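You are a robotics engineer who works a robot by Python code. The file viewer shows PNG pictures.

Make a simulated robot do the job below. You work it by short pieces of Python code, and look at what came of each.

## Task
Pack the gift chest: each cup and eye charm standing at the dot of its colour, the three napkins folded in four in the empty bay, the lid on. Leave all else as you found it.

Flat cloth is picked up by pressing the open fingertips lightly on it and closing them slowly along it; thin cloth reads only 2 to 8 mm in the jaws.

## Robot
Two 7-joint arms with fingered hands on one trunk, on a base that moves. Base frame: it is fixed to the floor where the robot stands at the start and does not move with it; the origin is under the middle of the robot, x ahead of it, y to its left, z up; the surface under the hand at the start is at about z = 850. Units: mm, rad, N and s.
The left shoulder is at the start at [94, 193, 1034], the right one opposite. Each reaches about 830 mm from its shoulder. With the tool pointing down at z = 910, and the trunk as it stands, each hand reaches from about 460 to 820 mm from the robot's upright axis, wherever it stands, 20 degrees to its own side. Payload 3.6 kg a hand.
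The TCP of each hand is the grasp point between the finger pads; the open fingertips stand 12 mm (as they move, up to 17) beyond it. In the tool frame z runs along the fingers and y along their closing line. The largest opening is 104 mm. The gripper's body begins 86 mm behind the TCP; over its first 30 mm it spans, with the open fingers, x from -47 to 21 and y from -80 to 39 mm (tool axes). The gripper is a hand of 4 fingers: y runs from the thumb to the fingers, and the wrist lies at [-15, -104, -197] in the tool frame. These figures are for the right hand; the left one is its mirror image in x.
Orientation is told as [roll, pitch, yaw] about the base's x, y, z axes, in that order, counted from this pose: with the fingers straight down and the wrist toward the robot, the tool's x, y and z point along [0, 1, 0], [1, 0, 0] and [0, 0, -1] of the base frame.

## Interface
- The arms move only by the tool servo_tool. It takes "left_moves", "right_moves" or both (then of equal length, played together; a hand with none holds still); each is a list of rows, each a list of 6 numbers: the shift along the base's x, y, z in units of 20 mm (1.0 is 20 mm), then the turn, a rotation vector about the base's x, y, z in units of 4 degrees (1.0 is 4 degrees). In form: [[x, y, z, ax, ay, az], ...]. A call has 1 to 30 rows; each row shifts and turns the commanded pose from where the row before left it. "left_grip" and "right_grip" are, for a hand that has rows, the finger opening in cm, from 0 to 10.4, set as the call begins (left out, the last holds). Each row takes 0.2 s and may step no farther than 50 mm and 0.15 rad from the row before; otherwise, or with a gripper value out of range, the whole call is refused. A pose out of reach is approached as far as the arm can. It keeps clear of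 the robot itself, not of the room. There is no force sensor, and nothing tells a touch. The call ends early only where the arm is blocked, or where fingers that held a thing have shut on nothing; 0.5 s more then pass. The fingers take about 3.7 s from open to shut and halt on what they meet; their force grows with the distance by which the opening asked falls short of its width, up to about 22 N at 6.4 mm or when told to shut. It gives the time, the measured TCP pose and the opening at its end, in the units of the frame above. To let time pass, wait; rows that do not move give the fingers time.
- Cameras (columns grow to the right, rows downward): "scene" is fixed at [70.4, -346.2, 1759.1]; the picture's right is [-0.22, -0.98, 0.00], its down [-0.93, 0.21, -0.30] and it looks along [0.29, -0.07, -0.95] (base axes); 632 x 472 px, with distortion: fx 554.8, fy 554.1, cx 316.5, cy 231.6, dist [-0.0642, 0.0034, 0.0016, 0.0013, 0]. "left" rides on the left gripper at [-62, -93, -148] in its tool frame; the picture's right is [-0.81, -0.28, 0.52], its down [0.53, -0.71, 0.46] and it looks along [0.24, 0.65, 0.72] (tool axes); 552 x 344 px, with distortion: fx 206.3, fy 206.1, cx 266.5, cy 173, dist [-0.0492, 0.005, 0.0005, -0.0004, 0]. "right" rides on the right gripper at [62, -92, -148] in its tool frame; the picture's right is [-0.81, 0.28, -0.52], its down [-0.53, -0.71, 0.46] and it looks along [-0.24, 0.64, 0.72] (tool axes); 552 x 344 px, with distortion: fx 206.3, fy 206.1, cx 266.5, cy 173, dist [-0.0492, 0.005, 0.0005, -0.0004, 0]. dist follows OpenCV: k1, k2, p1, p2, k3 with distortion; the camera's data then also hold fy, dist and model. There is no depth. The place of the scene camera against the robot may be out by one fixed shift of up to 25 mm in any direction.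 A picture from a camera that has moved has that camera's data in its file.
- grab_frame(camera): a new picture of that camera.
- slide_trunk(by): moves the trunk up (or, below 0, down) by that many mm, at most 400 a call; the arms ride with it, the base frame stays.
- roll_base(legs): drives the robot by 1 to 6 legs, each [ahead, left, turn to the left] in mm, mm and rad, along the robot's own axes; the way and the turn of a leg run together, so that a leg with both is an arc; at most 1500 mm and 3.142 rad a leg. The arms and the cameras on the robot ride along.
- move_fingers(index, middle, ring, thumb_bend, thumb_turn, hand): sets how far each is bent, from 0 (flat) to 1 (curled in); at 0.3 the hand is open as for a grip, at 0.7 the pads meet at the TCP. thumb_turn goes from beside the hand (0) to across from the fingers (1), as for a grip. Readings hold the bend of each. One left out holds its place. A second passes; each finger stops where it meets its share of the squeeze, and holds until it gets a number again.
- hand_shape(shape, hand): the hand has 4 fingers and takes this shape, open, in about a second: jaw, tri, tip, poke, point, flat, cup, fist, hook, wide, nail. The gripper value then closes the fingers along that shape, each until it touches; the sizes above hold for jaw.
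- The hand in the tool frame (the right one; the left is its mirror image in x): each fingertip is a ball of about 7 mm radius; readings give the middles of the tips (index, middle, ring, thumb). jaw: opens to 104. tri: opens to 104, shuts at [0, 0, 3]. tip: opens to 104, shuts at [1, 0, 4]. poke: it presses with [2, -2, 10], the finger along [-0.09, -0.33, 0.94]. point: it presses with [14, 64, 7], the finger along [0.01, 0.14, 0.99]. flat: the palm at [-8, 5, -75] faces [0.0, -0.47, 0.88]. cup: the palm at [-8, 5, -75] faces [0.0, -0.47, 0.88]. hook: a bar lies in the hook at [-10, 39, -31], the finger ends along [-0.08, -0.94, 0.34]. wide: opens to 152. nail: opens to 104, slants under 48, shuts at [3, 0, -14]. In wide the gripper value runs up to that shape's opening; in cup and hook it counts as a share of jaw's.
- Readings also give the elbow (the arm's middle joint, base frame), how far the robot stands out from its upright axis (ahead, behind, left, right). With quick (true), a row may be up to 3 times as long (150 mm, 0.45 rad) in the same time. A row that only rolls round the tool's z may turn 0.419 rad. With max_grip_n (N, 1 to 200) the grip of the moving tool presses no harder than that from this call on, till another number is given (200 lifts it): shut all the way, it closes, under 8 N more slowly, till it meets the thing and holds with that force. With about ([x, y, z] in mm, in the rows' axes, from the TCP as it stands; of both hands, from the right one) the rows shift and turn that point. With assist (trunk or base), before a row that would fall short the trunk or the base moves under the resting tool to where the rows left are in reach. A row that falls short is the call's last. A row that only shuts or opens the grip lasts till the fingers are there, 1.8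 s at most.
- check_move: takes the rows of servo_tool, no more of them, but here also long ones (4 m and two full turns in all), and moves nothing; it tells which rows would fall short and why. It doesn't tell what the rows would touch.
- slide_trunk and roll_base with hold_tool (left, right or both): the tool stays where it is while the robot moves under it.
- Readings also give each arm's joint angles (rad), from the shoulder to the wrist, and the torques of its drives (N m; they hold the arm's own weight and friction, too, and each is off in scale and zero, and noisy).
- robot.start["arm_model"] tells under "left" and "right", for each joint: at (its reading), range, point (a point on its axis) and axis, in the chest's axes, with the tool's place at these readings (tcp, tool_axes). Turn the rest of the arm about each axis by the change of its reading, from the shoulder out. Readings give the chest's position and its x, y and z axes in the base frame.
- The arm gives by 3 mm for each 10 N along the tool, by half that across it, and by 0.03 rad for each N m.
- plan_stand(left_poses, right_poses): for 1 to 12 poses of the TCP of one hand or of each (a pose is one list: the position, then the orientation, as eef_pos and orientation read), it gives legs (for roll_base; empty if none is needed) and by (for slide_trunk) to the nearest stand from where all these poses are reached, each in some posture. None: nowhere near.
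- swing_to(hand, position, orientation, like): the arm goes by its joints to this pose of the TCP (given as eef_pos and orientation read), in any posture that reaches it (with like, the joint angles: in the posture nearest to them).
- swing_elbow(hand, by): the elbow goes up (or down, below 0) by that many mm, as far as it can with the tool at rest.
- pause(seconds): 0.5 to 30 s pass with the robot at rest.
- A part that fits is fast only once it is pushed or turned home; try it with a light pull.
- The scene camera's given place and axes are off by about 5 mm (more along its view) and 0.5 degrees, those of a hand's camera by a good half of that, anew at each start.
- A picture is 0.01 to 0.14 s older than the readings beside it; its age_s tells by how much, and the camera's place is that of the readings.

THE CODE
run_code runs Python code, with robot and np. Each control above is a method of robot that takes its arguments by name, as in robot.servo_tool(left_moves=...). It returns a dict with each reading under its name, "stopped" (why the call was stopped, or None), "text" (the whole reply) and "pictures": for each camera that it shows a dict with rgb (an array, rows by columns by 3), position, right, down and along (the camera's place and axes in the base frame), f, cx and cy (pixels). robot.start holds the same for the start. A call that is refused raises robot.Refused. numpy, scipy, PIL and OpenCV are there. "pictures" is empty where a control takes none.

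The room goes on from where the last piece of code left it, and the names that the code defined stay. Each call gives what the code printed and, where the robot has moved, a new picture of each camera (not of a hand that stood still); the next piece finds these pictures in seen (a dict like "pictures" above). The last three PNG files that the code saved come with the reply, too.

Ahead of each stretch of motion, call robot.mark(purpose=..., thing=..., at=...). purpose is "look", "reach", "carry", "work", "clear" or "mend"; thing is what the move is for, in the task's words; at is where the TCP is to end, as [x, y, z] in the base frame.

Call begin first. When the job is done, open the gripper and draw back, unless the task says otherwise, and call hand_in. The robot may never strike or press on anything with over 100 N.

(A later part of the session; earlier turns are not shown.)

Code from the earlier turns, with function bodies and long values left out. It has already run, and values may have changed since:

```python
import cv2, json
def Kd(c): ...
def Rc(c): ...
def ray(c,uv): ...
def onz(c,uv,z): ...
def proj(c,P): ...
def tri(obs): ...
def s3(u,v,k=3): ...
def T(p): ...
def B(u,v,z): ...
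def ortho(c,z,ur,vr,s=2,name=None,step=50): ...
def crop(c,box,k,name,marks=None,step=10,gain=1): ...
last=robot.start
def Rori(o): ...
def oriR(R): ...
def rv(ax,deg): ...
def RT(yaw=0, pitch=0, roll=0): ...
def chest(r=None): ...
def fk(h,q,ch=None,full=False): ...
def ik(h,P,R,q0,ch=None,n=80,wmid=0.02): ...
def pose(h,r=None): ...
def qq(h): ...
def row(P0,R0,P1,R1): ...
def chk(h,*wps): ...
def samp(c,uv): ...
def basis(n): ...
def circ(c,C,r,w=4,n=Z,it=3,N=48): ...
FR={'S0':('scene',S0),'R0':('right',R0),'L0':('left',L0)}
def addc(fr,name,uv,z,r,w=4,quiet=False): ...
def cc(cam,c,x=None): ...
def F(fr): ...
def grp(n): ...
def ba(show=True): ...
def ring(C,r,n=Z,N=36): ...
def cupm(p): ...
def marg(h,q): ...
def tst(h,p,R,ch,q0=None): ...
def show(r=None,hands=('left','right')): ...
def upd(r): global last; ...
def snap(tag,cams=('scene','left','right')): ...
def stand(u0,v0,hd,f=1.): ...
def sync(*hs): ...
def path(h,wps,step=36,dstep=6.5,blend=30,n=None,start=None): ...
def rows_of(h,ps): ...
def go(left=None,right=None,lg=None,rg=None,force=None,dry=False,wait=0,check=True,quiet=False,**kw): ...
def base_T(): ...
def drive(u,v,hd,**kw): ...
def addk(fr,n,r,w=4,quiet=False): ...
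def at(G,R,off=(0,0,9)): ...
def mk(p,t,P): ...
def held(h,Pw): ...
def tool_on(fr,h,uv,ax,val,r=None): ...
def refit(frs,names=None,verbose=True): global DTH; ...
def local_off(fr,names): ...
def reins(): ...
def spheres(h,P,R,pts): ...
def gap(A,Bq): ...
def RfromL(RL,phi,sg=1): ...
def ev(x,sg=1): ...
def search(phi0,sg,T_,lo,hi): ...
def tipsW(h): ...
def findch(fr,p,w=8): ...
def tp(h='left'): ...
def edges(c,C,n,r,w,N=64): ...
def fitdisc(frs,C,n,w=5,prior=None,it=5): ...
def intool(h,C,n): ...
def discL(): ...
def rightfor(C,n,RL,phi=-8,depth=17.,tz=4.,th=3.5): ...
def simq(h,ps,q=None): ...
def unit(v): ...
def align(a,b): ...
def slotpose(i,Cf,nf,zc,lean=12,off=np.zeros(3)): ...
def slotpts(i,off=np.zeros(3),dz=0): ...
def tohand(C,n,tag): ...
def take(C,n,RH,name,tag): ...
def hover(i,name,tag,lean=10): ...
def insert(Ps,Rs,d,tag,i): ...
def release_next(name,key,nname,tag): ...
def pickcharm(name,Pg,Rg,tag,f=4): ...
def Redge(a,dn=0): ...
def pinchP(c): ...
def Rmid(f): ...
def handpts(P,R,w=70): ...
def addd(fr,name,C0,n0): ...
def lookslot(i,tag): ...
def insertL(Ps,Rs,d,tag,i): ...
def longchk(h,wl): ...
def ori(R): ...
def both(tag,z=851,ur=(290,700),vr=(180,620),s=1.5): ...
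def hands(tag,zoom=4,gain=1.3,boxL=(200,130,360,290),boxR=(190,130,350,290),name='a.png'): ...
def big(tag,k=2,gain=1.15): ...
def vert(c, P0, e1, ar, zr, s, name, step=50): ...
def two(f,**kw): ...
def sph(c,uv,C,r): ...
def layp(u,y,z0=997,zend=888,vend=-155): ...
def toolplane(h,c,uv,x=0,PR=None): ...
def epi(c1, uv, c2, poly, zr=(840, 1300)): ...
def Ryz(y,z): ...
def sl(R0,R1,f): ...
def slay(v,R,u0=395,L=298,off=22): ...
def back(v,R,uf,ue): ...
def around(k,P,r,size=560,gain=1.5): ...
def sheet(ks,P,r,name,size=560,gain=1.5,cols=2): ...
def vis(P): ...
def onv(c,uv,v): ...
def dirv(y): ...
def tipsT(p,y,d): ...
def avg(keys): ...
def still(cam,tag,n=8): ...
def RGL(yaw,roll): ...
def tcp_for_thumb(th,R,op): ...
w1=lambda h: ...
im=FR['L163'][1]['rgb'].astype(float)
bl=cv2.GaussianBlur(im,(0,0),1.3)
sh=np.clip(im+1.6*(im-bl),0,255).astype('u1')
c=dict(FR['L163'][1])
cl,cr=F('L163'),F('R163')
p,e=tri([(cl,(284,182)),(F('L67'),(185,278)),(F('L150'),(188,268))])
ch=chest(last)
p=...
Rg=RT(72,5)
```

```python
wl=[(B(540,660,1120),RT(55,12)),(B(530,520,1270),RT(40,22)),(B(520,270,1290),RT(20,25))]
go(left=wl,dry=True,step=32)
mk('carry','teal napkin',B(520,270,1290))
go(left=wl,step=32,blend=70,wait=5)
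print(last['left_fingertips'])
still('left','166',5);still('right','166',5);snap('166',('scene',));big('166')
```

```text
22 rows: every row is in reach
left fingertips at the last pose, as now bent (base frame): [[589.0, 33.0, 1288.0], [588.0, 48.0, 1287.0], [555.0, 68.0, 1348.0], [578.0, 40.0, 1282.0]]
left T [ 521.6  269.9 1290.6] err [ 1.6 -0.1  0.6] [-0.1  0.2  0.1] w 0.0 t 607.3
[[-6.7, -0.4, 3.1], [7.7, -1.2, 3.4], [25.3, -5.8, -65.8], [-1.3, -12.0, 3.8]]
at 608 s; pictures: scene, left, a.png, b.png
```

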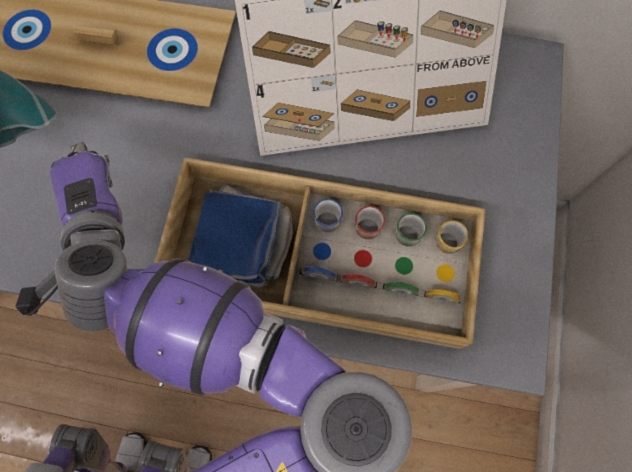

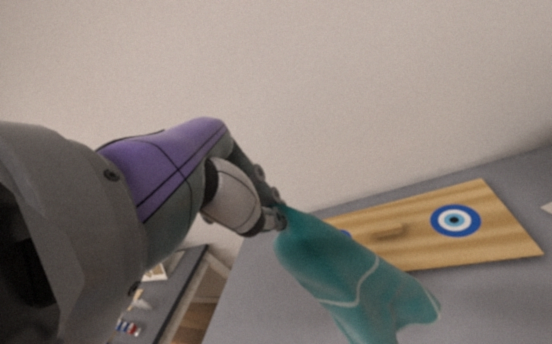

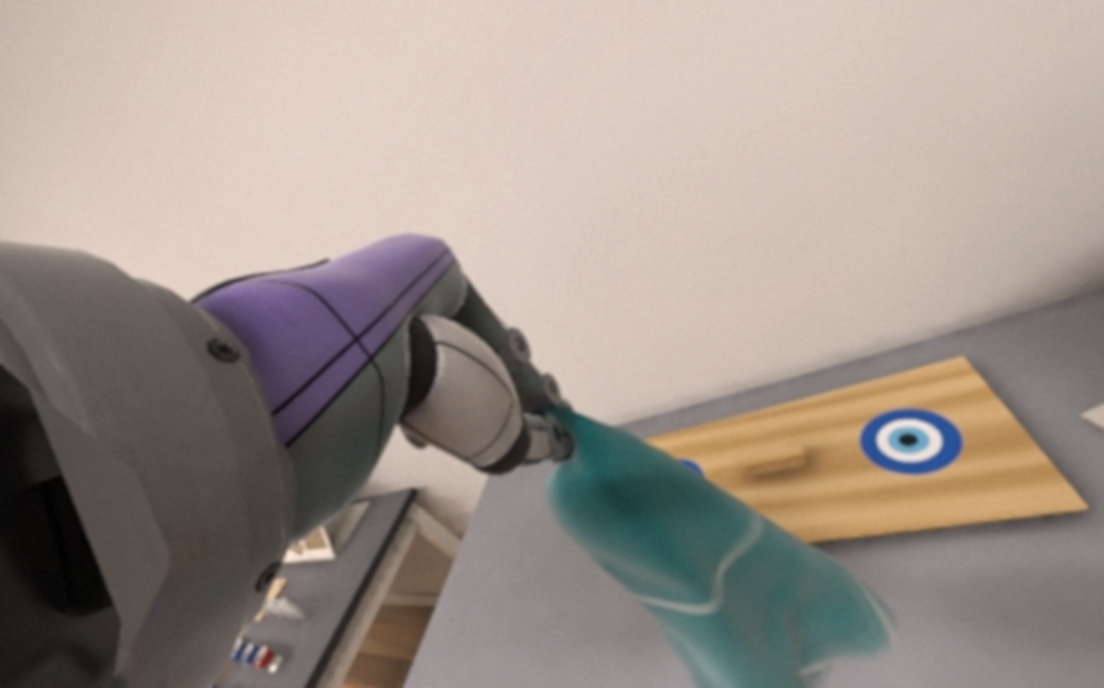

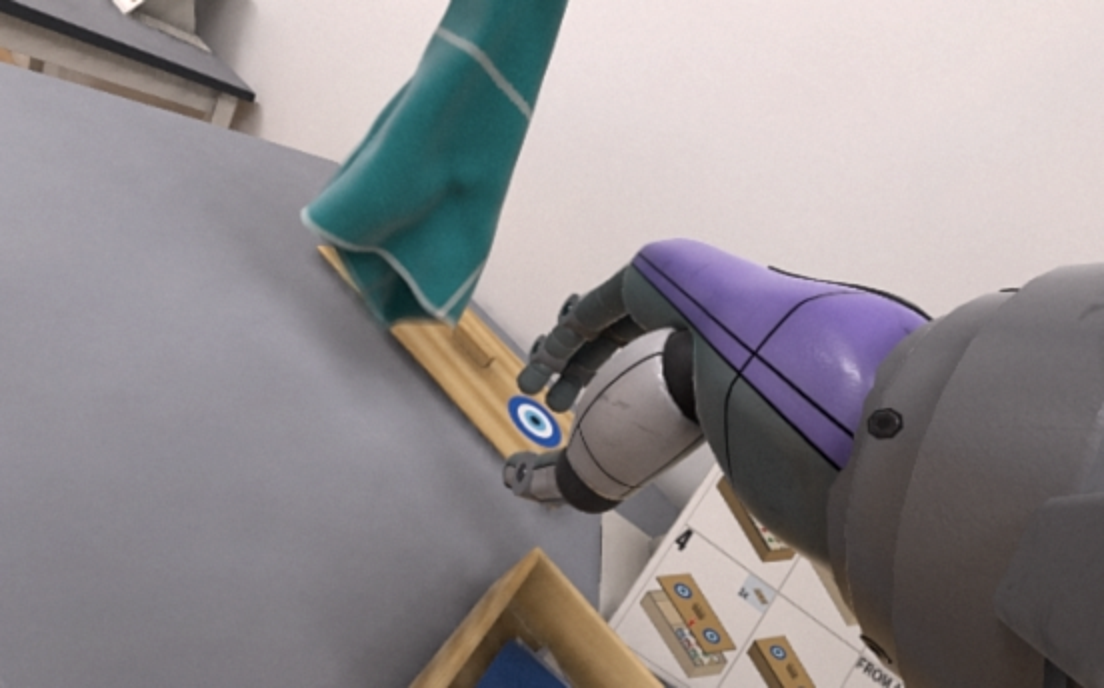

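```python
print(still('left','167',6),still('right','167',6));snap('167',('scene',))
print(still('left','167',6),still('right','167',6))
crop(FR['R167'][1],(135,0,295,180),6,'b.png',step=10,gain=1.3)
crop(FR['L167'][1],(260,190,470,344),5,'a.png',step=10,gain=1.5)
crop(FR['S167'][1],(0,50,90,170),8,'c.png',step=10,gain=1.6)
```

```text
5.391142464430488 6.06325144969771
7.135652819523917 5.6808947856984595
at 611 s; pictures: b.png, a.png, c.png
```

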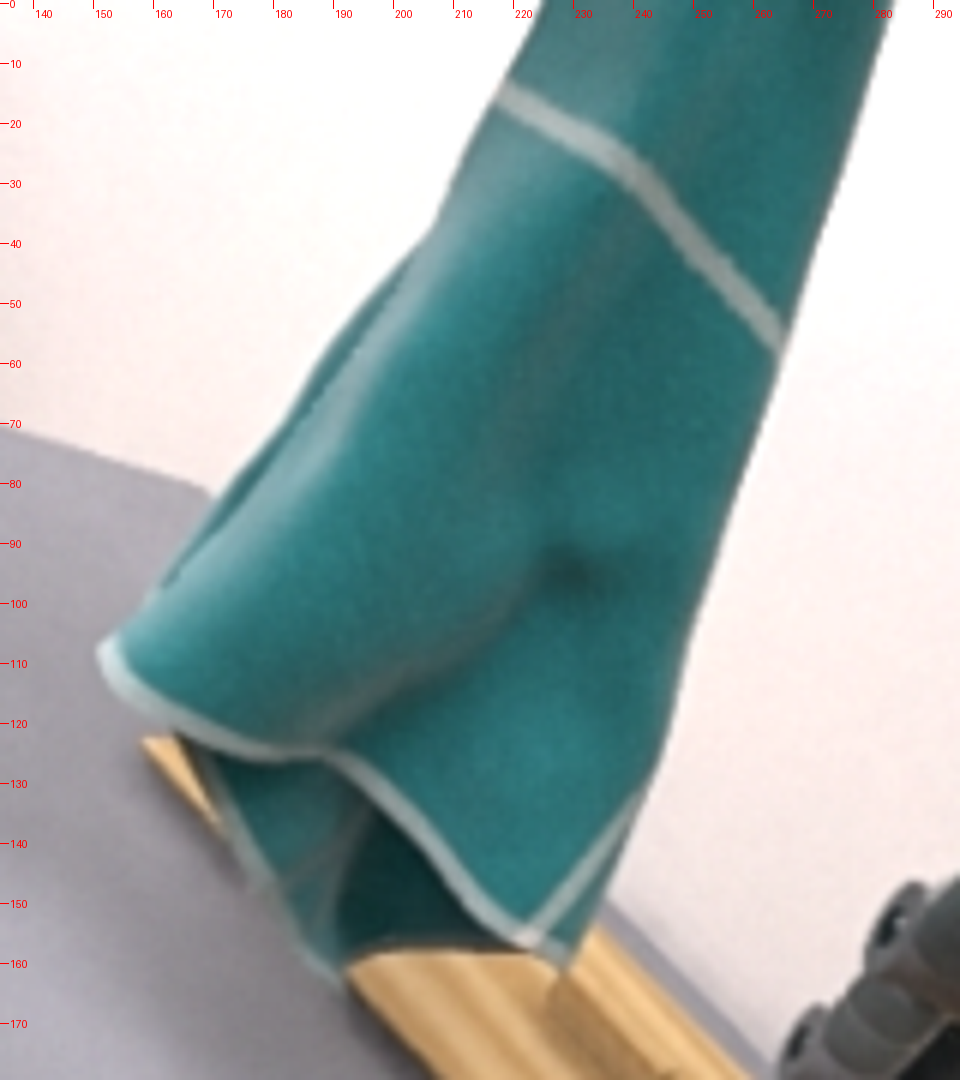

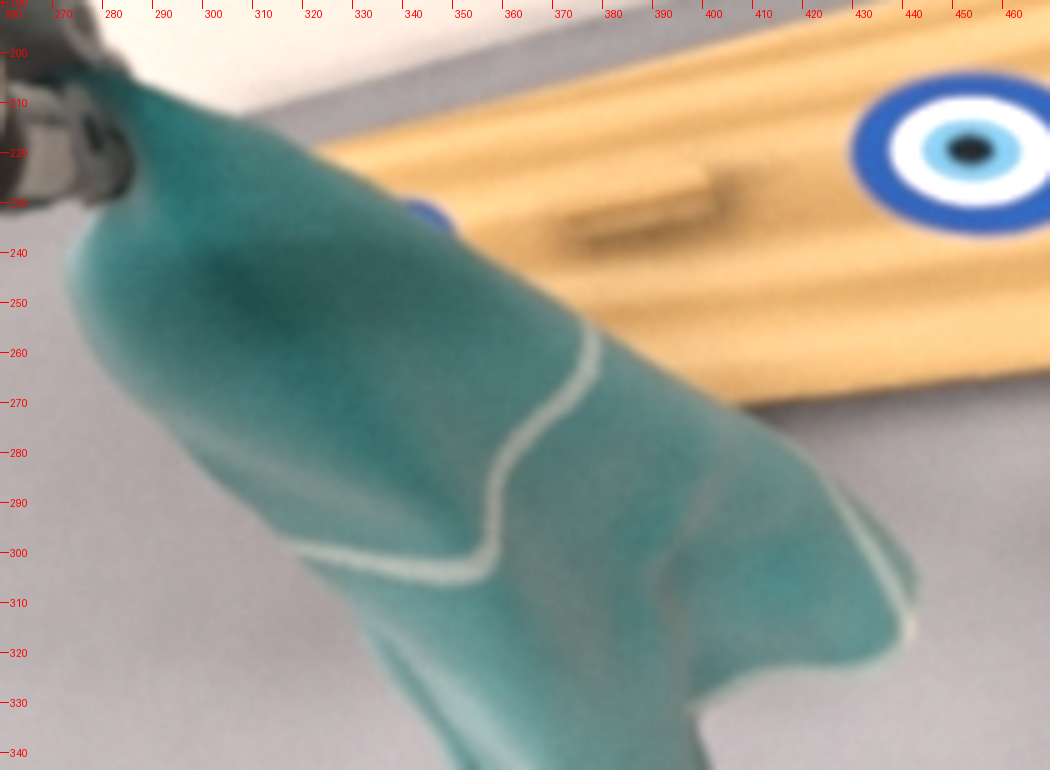

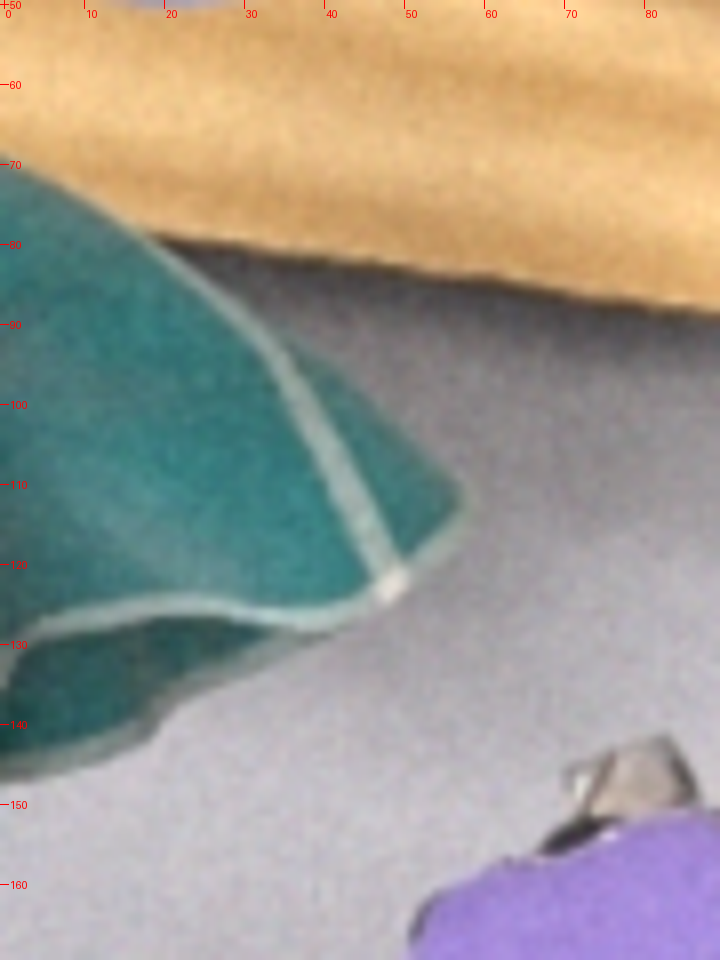

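```python
cl,cr,cs=F('L167'),F('R167'),F('S167')
p,e=tri([(cl,(441,316)),(cr,(222,155)),(cs,(48,123))]);print('T1',T(p),e)
p,e=tri([(cl,(443,305)),(cr,(229,161)),(cs,(57,112))]);print('turn',T(p),e)
p,e=tri([(cl,(398,331)),(cr,(188,125)),(cs,(3,128))]);print('dip',T(p),e)
p,e=tri([(cl,(377,256)),(cr,(265,57))]);print('stripe r',T(p),e)
hemS=[(35,130),(20,138),(17,142),(0,146)]
for uv in [(192,165),(178,149),(170,133),(210,158)]:
    try: p,e,q=epi(cr,uv,cs,hemS);print(uv,T(p),e,q)
    except Exception as ex: print(ex)
o=np.array(cr['position'],float);print(T(o))
for uv in [(151,108),(192,165),(178,149)]:
    d=ray(cr,uv);print(uv,[(T(o+d*t).round().tolist(),proj(cl,o+d*t).round().tolist(),proj(cs,o+d*t).round().tolist()) for t in (300,340,380,420,460)])
```

```text
T1 [ 534.4  184.5 1027.8] [0.3, 0.5, 0.7]
turn [ 554.2  179.2 1019.8] [3.1, 0.5, 2.6]
dip [ 509.4  241.5 1037.7] [4.0, 4.0, 0.7]
stripe r [ 534.3  214.6 1179.2] [0.1, 0.0]
(192, 165) [550. 233. 960.] 6.3 [ 41.3 130.5]
(178, 149) [512.2 245.8 988.8] 0.0 [ 17.3 141.7]
(170, 133) [ 489.9  254.1 1014.1] 1.1 [ -1.1 146.3]
(210, 158) [ 527.5  196.1 1012.5] 8.2 [ 43.2 130.6]
[ 270.4   42.3 1173.2]
(151, 108) [([444.0, 254.0, 1051.0], [389.0, 396.0], [-26.0, 163.0]), ([467.0, 283.0, 1035.0], [367.0, 371.0], [-32.0, 151.0]), ([490.0, 311.0, 1018.0], [350.0, 351.0], [-36.0, 139.0]), ([513.0, 339.0, 1002.0], [337.0, 336.0], [-41.0, 128.0]), ([536.0, 367.0, 986.0], [326.0, 323.0], [-45.0, 118.0])]
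(192, 165) [([480.0, 185.0, 1013.0], [459.0, 373.0], [39.0, 159.0]), ([508.0, 204.0, 992.0], [435.0, 348.0], [40.0, 147.0]), ([536.0, 223.0, 971.0], [418.0, 330.0], [41.0, 136.0]), ([564.0, 243.0, 949.0], [404.0, 316.0], [42.0, 125.0]), ([592.0, 262.0, 928.0], [393.0, 304.0], [43.0, 115.0])]
(178, 149) [([469.0, 209.0, 1022.0], [436.0, 381.0], [19.0, 161.0]), ([495.0, 231.0, 1002.0], [413.0, 356.0], [18.0, 149.0]), ([522.0, 254.0, 982.0], [396.0, 338.0], [17.0, 138.0]), ([548.0, 276.0, 962.0], [382.0, 323.0], [16.0, 127.0]), ([574.0, 298.0, 941.0], [372.0, 311.0], [16.0, 117.0])]
at 611 s; pictures: none, as the robot has not moved
```

```python
def RGR(yaw,roll): return Ryz(B(*dirv(yaw),0),B(*(dirv(yaw+90)*np.sin(np.radians(roll))),-np.cos(np.radians(roll))))
ch=chest(last)
for y in (0,-15,-30):
    print(y,[tst('right',B(552,232,975),RGR(y,r),ch,qq('right')) for r in (55,65,72)],[tst('right',B(510,120,1000),RGR(y,r),ch,qq('right')) for r in (65,)])
Rg=RGR(-20,68)
go(right=[(B(505,125,1005),Rg)],dry=True)
mk('reach','teal napkin',B(505,125,1005))
go(right=[(B(505,125,1005),Rg)],lg=None)
print(still('left','168',5),still('right','168',5));snap('168',('scene',));big('168')
```

```text
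0 ['ok 0.81/j2 q4=1.54 ez1053', 'ok 0.83/j2 q4=1.51 ez1042', 'ok 0.85/j2 q4=1.47 ez1041'] ['ok 0.70/j4 q4=1.82 ez1086']
-15 ['ok 0.70/j2 q4=1.67 ez1007', 'ok 0.69/j2 q4=1.66 ez981', 'ok 0.67/j2 q4=1.64 ez965'] ['ok 0.52/j4 q4=1.99 ez1012']
-30 ['ok 0.56/j2 q4=1.72 ez981', 'ok 0.54/j2 q4=1.72 ez953', 'ok 0.50/j2 q4=1.70 ez937'] ['ok 0.42/j4 q4=2.09 ez967']
13 rows: every row is in reach
right fingertips at the last pose, as now bent (base frame): [[535.0, -95.0, 1011.0], [530.0, -100.0, 995.0], [468.0, -125.0, 1001.0], [501.0, -69.0, 1003.0]]
right T [ 506.1  124.4 1003.7] err [ 1.1 -0.6 -1.3] [-0.2  0.2  0.1] w 26.9 t 614.1
7.710801622207251 3.051086338496285
at 614 s; pictures: scene, right, a.png, b.png
```

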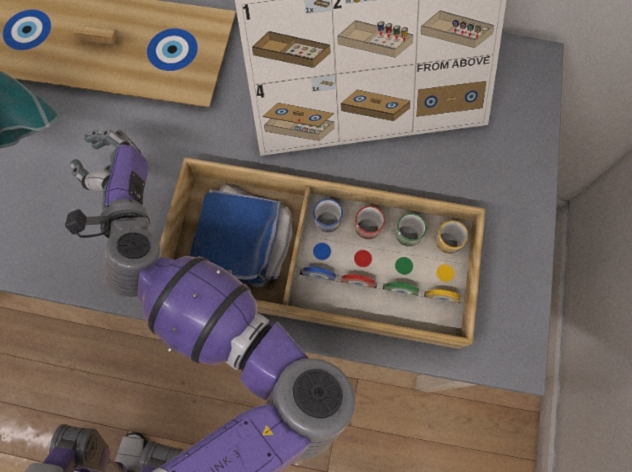

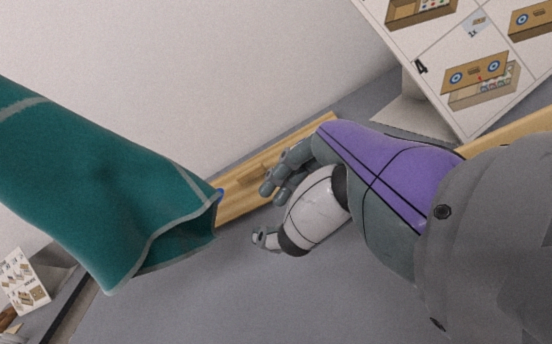

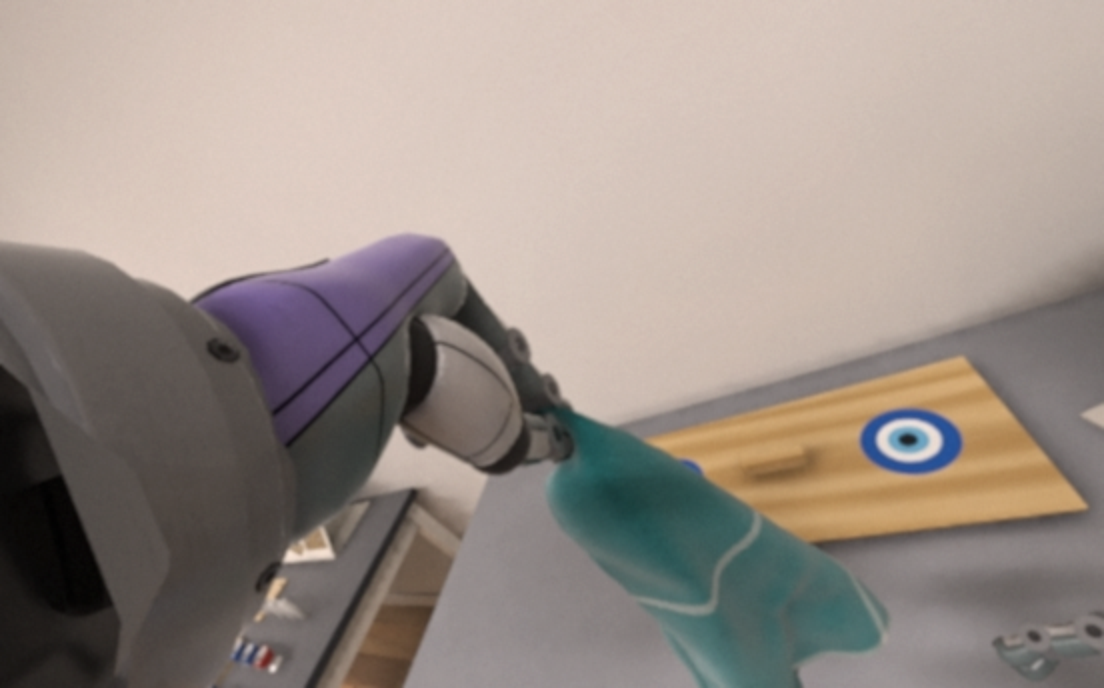

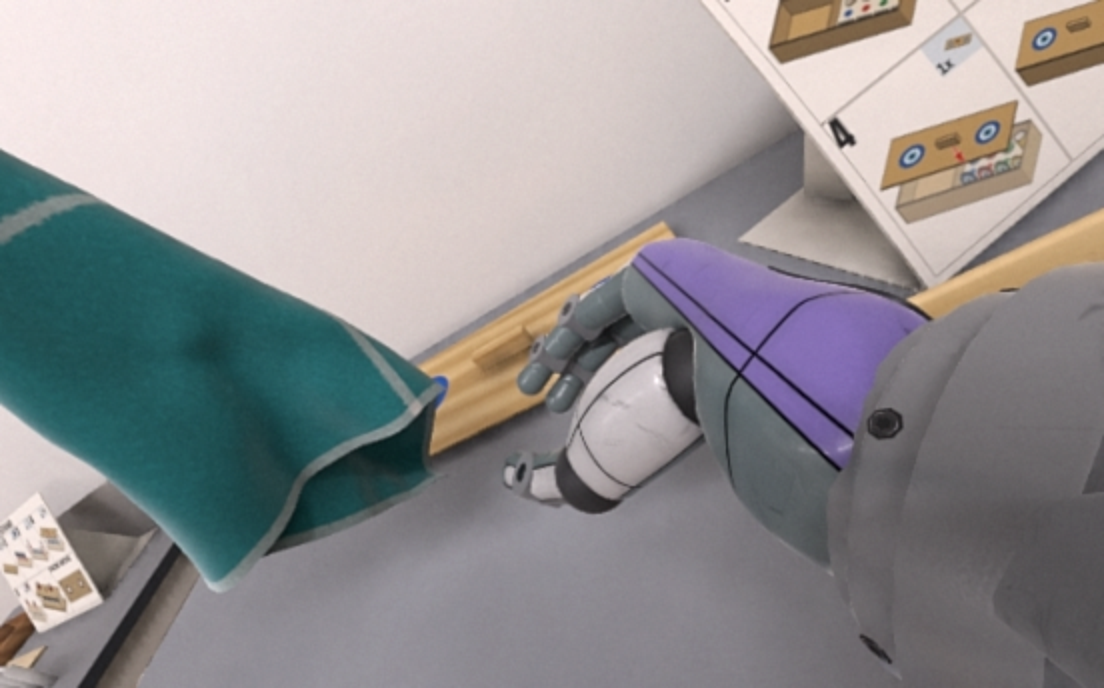

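```python
still('right','168',10)
im=FR['R168'][1]['rgb'].astype(float);c=dict(FR['R168'][1]);c['rgb']=np.clip(im+1.0*(im-cv2.GaussianBlur(im,(0,0),1.2)),0,255).astype('u1')
crop(c,(90,170,240,305),8,'a.png',step=10,gain=1.9)
c0,c1=F('R167'),F('R168')
p,e=tri([(c0,(192,165)),(c1,(220,237))]);print('corner',T(p),e)
p,e=tri([(c0,(222,155)),(c1,(207,204))]);print('T1',T(p),e)
p,e=tri([(c0,(151,108)),(c1,(107,295))]);print('B?',T(p),e)
for uv in [(184,157),(178,149),(170,133)]:
    p,e,q=epi(c0,uv,c1,[(220,237),(200,248),(170,262),(135,276)]);print('hem',uv,T(p),e,q)
for uv in [(196,159),(205,158),(215,158)]:
    p,e,q=epi(c0,uv,c1,[(220,237),(214,230),(215,215),(218,203)]);print('edge',uv,T(p),e,q)
```

```text
corner [555.  236.2 954.8] [0.7, 0.9]
T1 [ 526.9  181.1 1030.3] [1.2, 1.8]
B? [ 455.7  269.3 1041. ] [1.0, 1.5]
hem (184, 157) [534.5 245.  970.1] 0.0 [203.5 246.1]
hem (178, 149) [522.2 254.2 981.2] 0.0 [189.5 252.9]
hem (170, 133) [ 484.1  248.5 1018.3] 0.0 [155.2 267.9]
edge (196, 159) [582.3 254.4 952.5] 0.0 [214.2 226.3]
edge (205, 158) [587.  241.1 966.8] 0.0 [215.  215.4]
edge (215, 158) [597.3 228.3 977.5] 0.3 [217.8 202.8]
at 614 s; pictures: a.png
```

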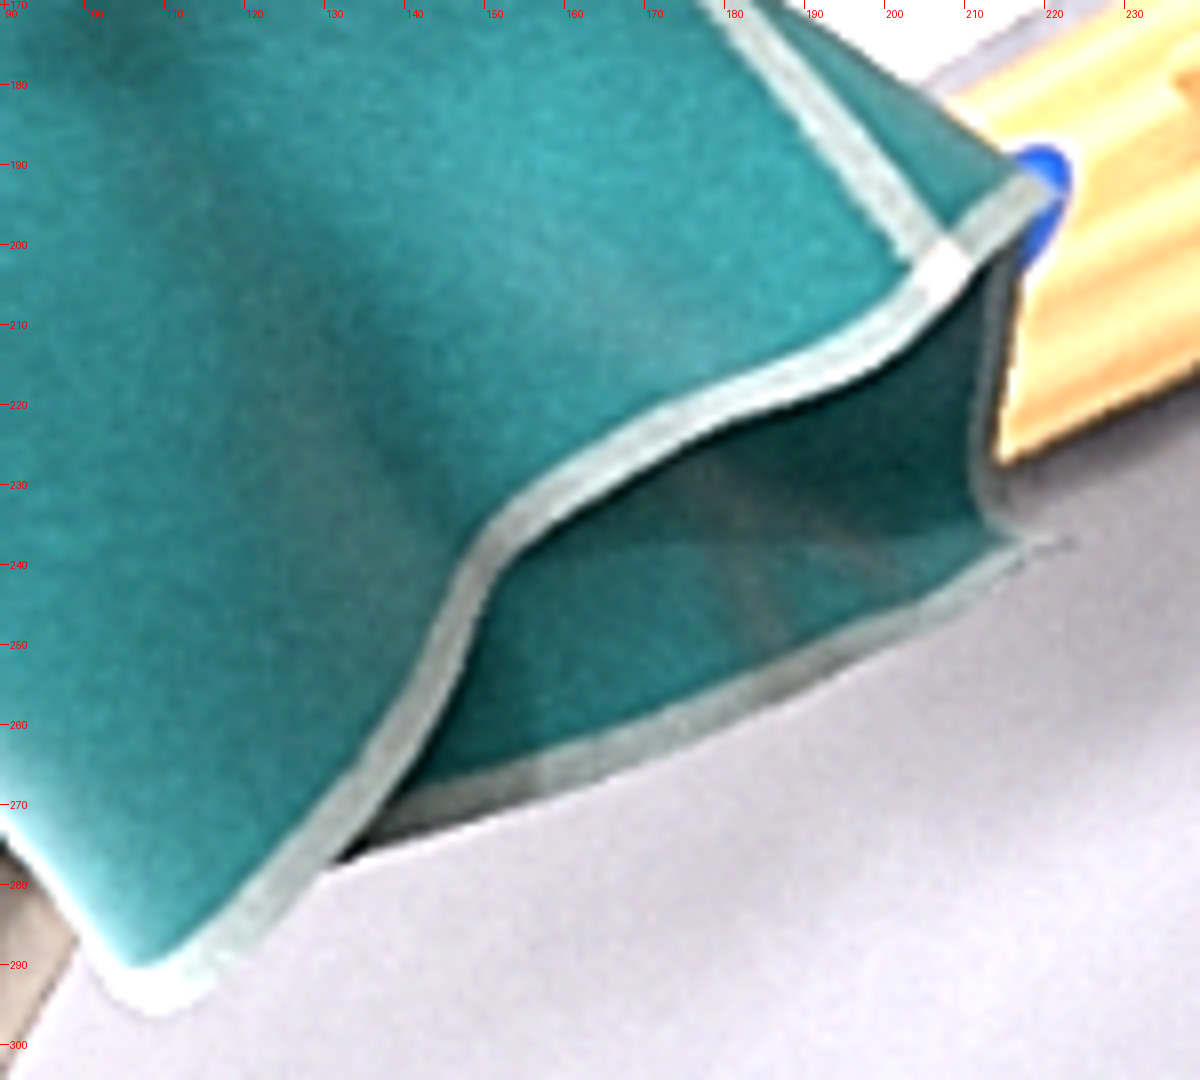

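```python
ch=chest(last)
Rg=RGR(30,68)
print(tst('right',B(510,232,970),Rg,ch,qq('right')),tst('left',B(520,270,1290),RT(-40,20),ch,qq('left')))
wl=[(B(520,270,1290),RT(-40,22))];wr=[(B(562,140,1005),Rg)]
go(left=wl,right=wr,dry=True)
mk('reach','teal napkin',B(562,140,1005))
go(left=wl,right=wr,n=14,wait=3)
print(still('left','169',3),still('right','169',3));snap('169',('scene',))
print(still('left','169',4),still('right','169',6));snap('169',('scene',));big('169')
```

```text
ok 0.53/j7 q4=1.13 ez1162 ok 0.69/j6 q4=1.60 ez1244
11 rows: every row is in reach
left fingertips at the last pose, as now bent (base frame): [[580.0, 37.0, 1287.0], [593.0, 44.0, 1287.0], [595.0, 78.0, 1350.0], [581.0, 49.0, 1282.0]]
right fingertips at the last pose, as now bent (base frame): [[593.0, -85.0, 1011.0], [594.0, -91.0, 995.0], [573.0, -155.0, 1001.0], [551.0, -94.0, 1003.0]]
left T [ 521.7  269.6 1290.6] err [ 1.7 -0.4  0.6] [-0.1 -0.1 -0.1] w 0.0 t 617.6
right T [ 562.6  140.3 1003.6] err [ 0.6  0.3 -1.4] [-0.1 -0.   0.1] w 26.9 t 617.6
7.254962209403156 3.557602208737835
5.382681098323238 5.058713542427628
at 618 s; pictures: scene, right, left, a.png, b.png
```

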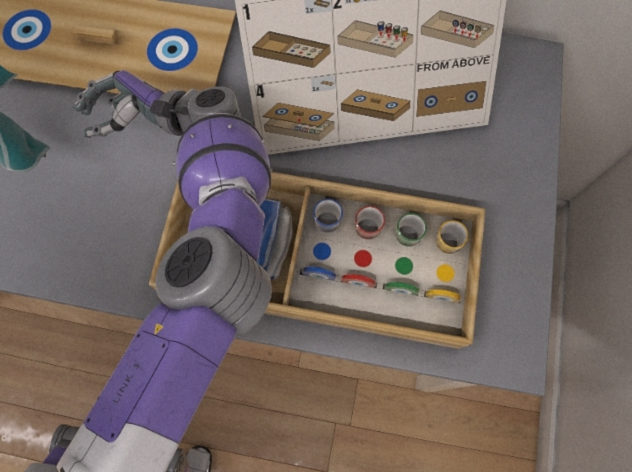

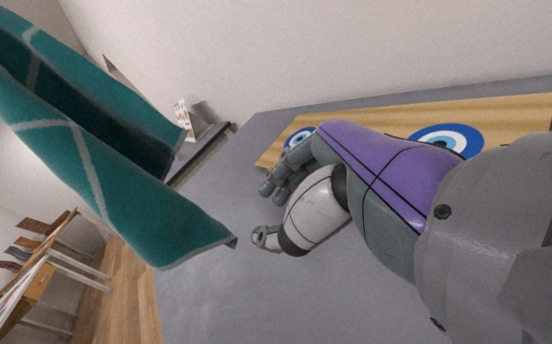

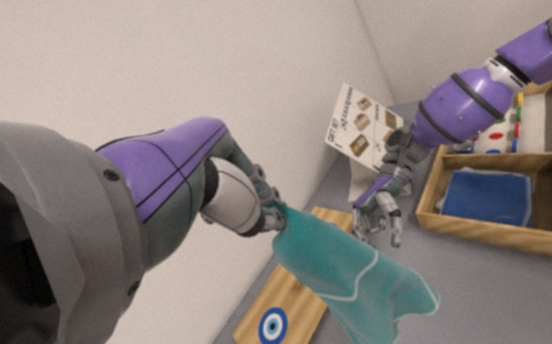

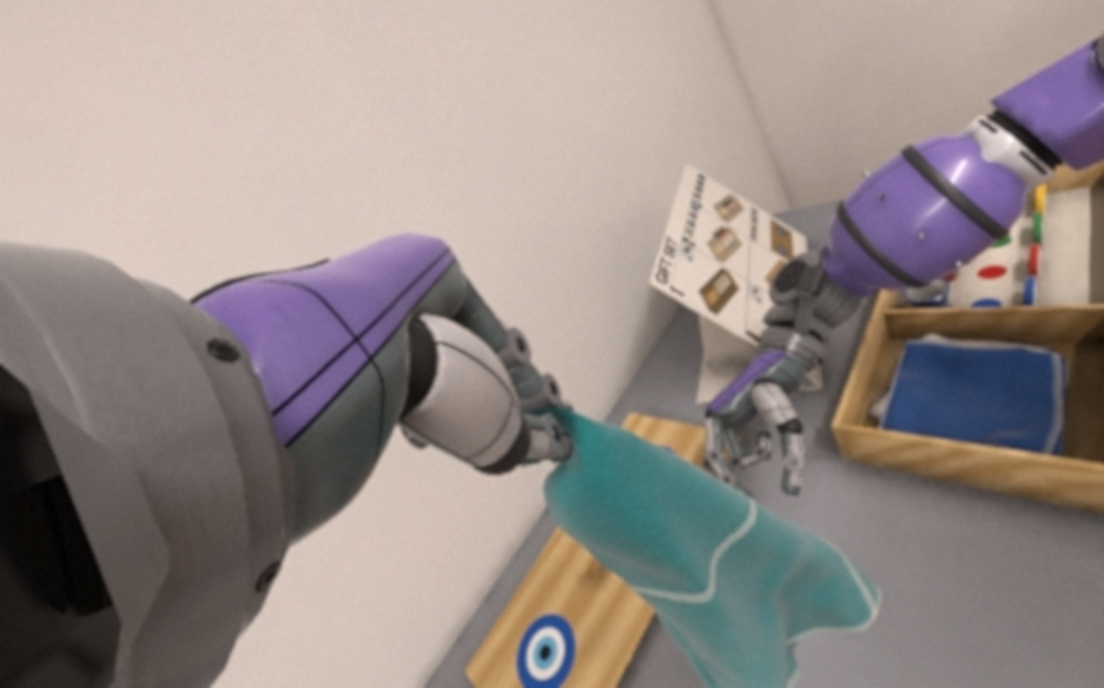

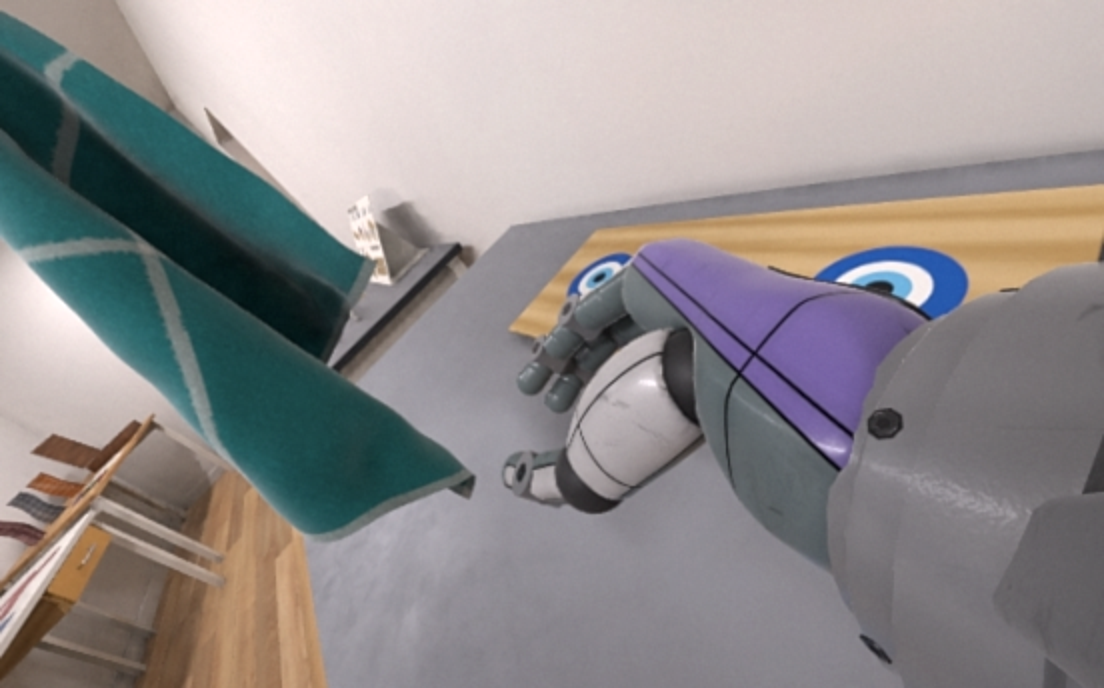

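```python
crop(FR['R169'][1],(140,170,260,280),9,'a.png',step=10,gain=1.7)
still('scene','169',6);crop(FR['S169'][1],(0,100,80,190),10,'b.png',step=5,gain=1.6)
cr,cs=F('R169'),F('S169')
p,e=tri([(cr,(235,249)),(cs,(45,156))]);print('tip',T(p),e)
p,e=tri([(cr,(236,238)),(cs,(49,148))]);print('bend',T(p),e)
p,e=tri([(cr,(158,270)),(cs,(20,170))]);print('turn',T(p),e)
```

```text
tip [511.8 219.1 945.3] [0.9, 0.7]
bend [522.5 209.8 960.4] [0.7, 0.5]
turn [ 455.2  203.  1017.2] [2.8, 1.9]
at 618 s; pictures: a.png, b.png
```

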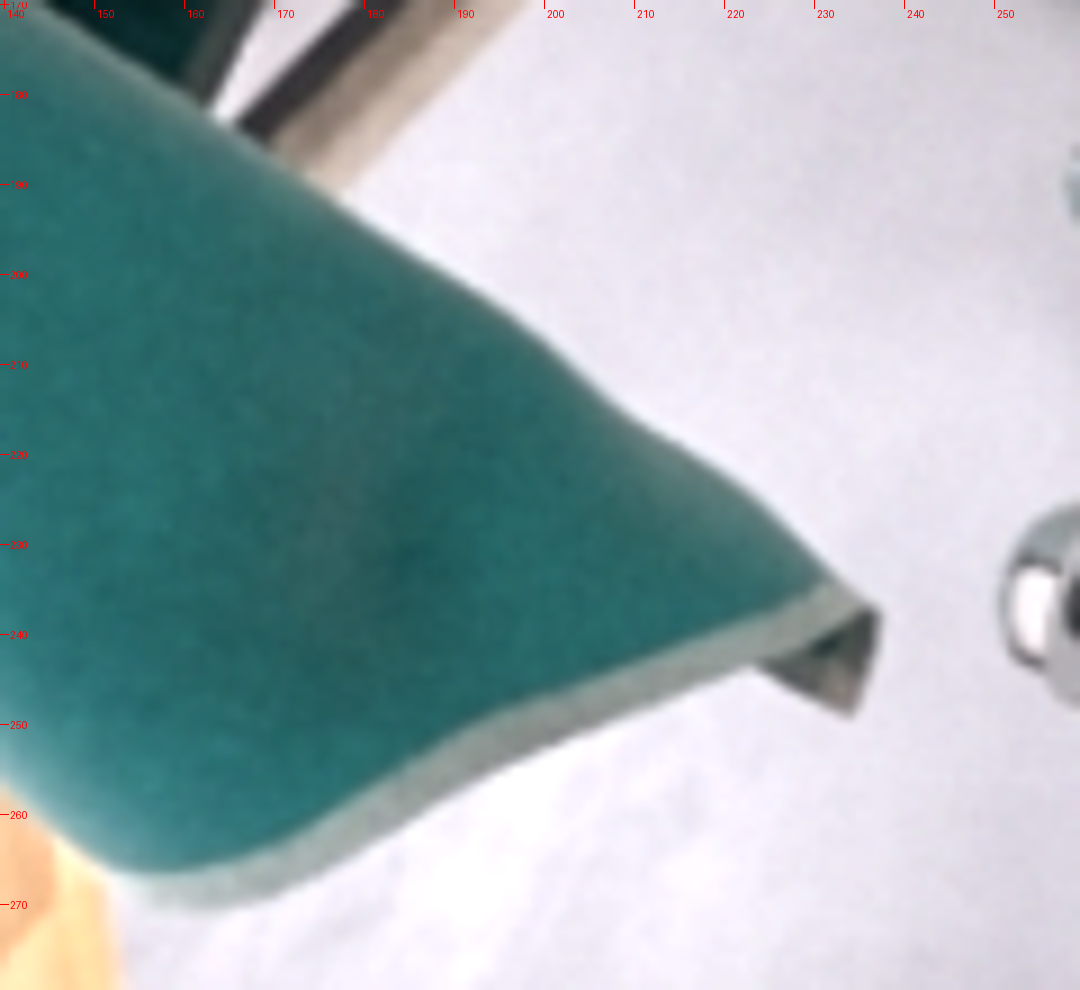

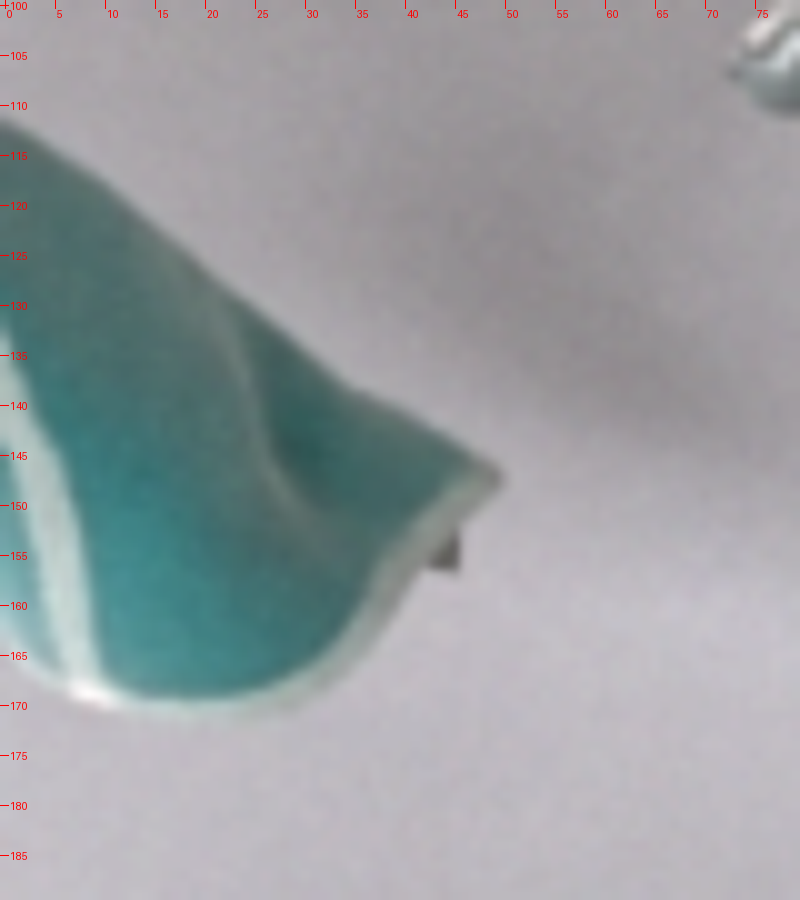

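```python
G=B(515,217,969)
mk('reach','teal napkin',G)
go(right=[(G-Rg[:,2]*30+B(0,0,-3),Rg,20),(G,Rg,12)],lg=None,rg=30,blend=10)
still('right','170',4);still('scene','170',4)
crop(FR['R170'][1],(190,150,330,280),7,'a.png',step=10,gain=1.6)
crop(FR['S170'][1],(0,95,110,190),9,'b.png',step=5,gain=1.6)
```

```text
right T [515.8 217.4 967.6] err [ 0.8  0.4 -1.4] [-0.1 -0.   0.1] w 29.0 t 619.7
at 620 s; pictures: scene, right, a.png, b.png
```

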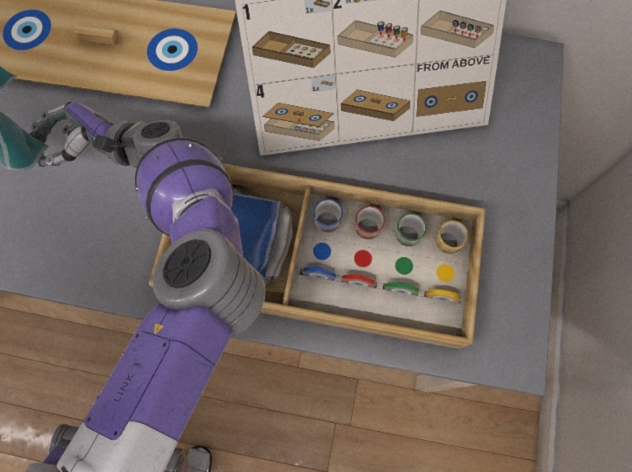

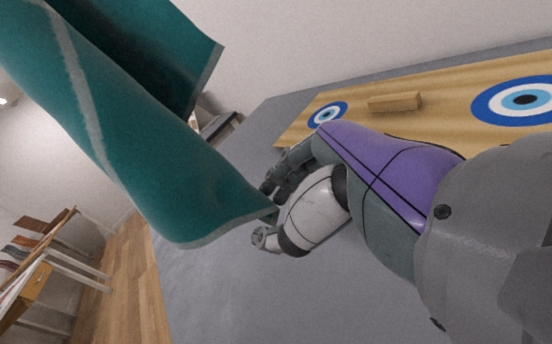

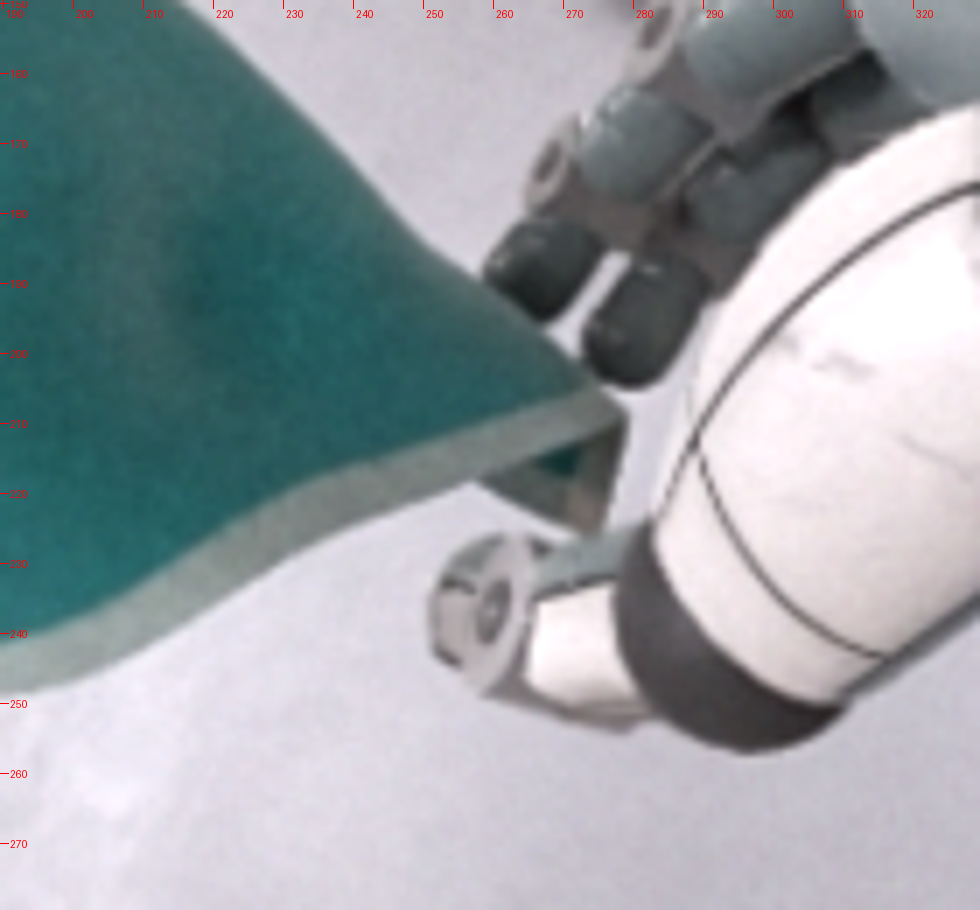

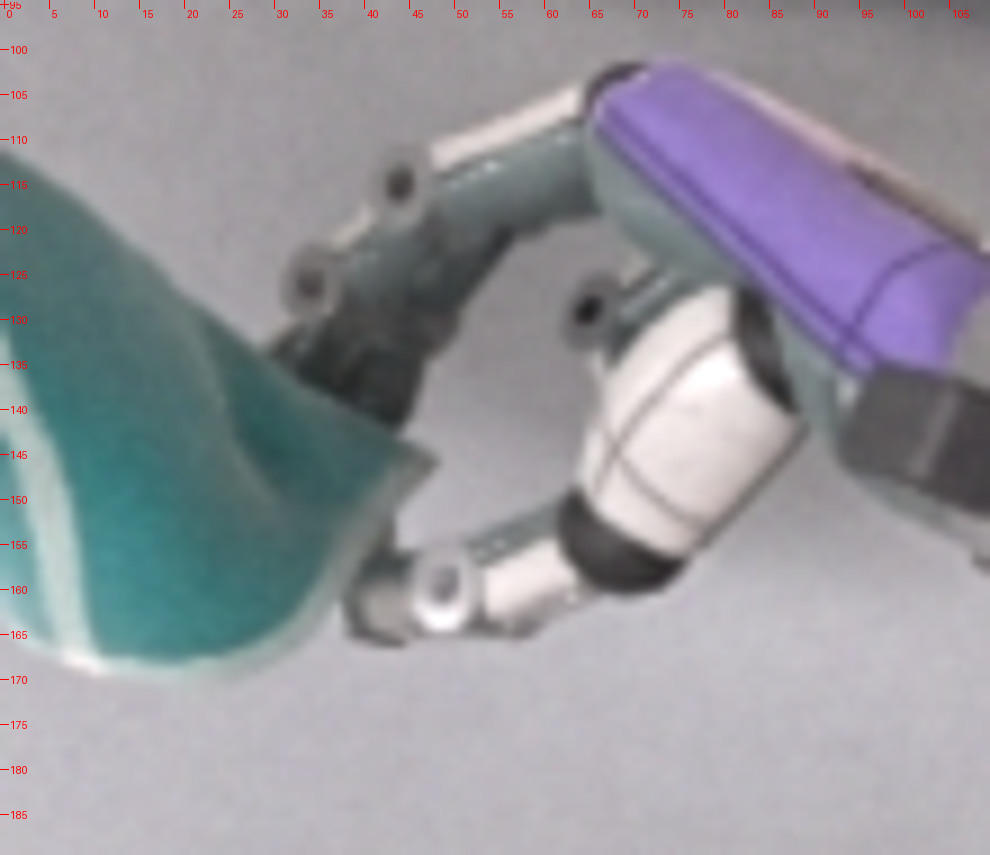

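```python
mk('reach','teal napkin',G+Rg[:,2]*7)
go(right=[(G+Rg[:,2]*7+B(0,0,1),Rg,4)],rg=0,force=18,wait=4)
print(last['right_fingertips'])
mk('work','teal napkin',B(515,150,1040))
go(right=[(B(515,150,1040),RGR(25,55),20)])
print(last['right_fingertips'])
still('right','171',4);still('left','171',4);big('171')
```

```text
right T [512.9 222.8 966.3] err [ 1.1  0.2 -1.1] [-0.1 -0.   0.1] w 0.0 t 621.5
[[9.6, -0.1, 3.4], [-7.8, 2.8, 4.5], [-24.8, -7.1, -57.6], [-0.9, -7.3, 4.0]]
right T [ 516.3  150.3 1039.2] err [ 1.3  0.3 -0.8] [-0.1 -0.1  0. ] w 0.0 t 623.5
[[7.3, -1.2, 3.4], [-9.2, 2.3, 3.6], [-24.4, -4.1, -65.7], [-3.2, -6.2, 2.7]]
at 624 s; pictures: scene, right, a.png, b.png
```

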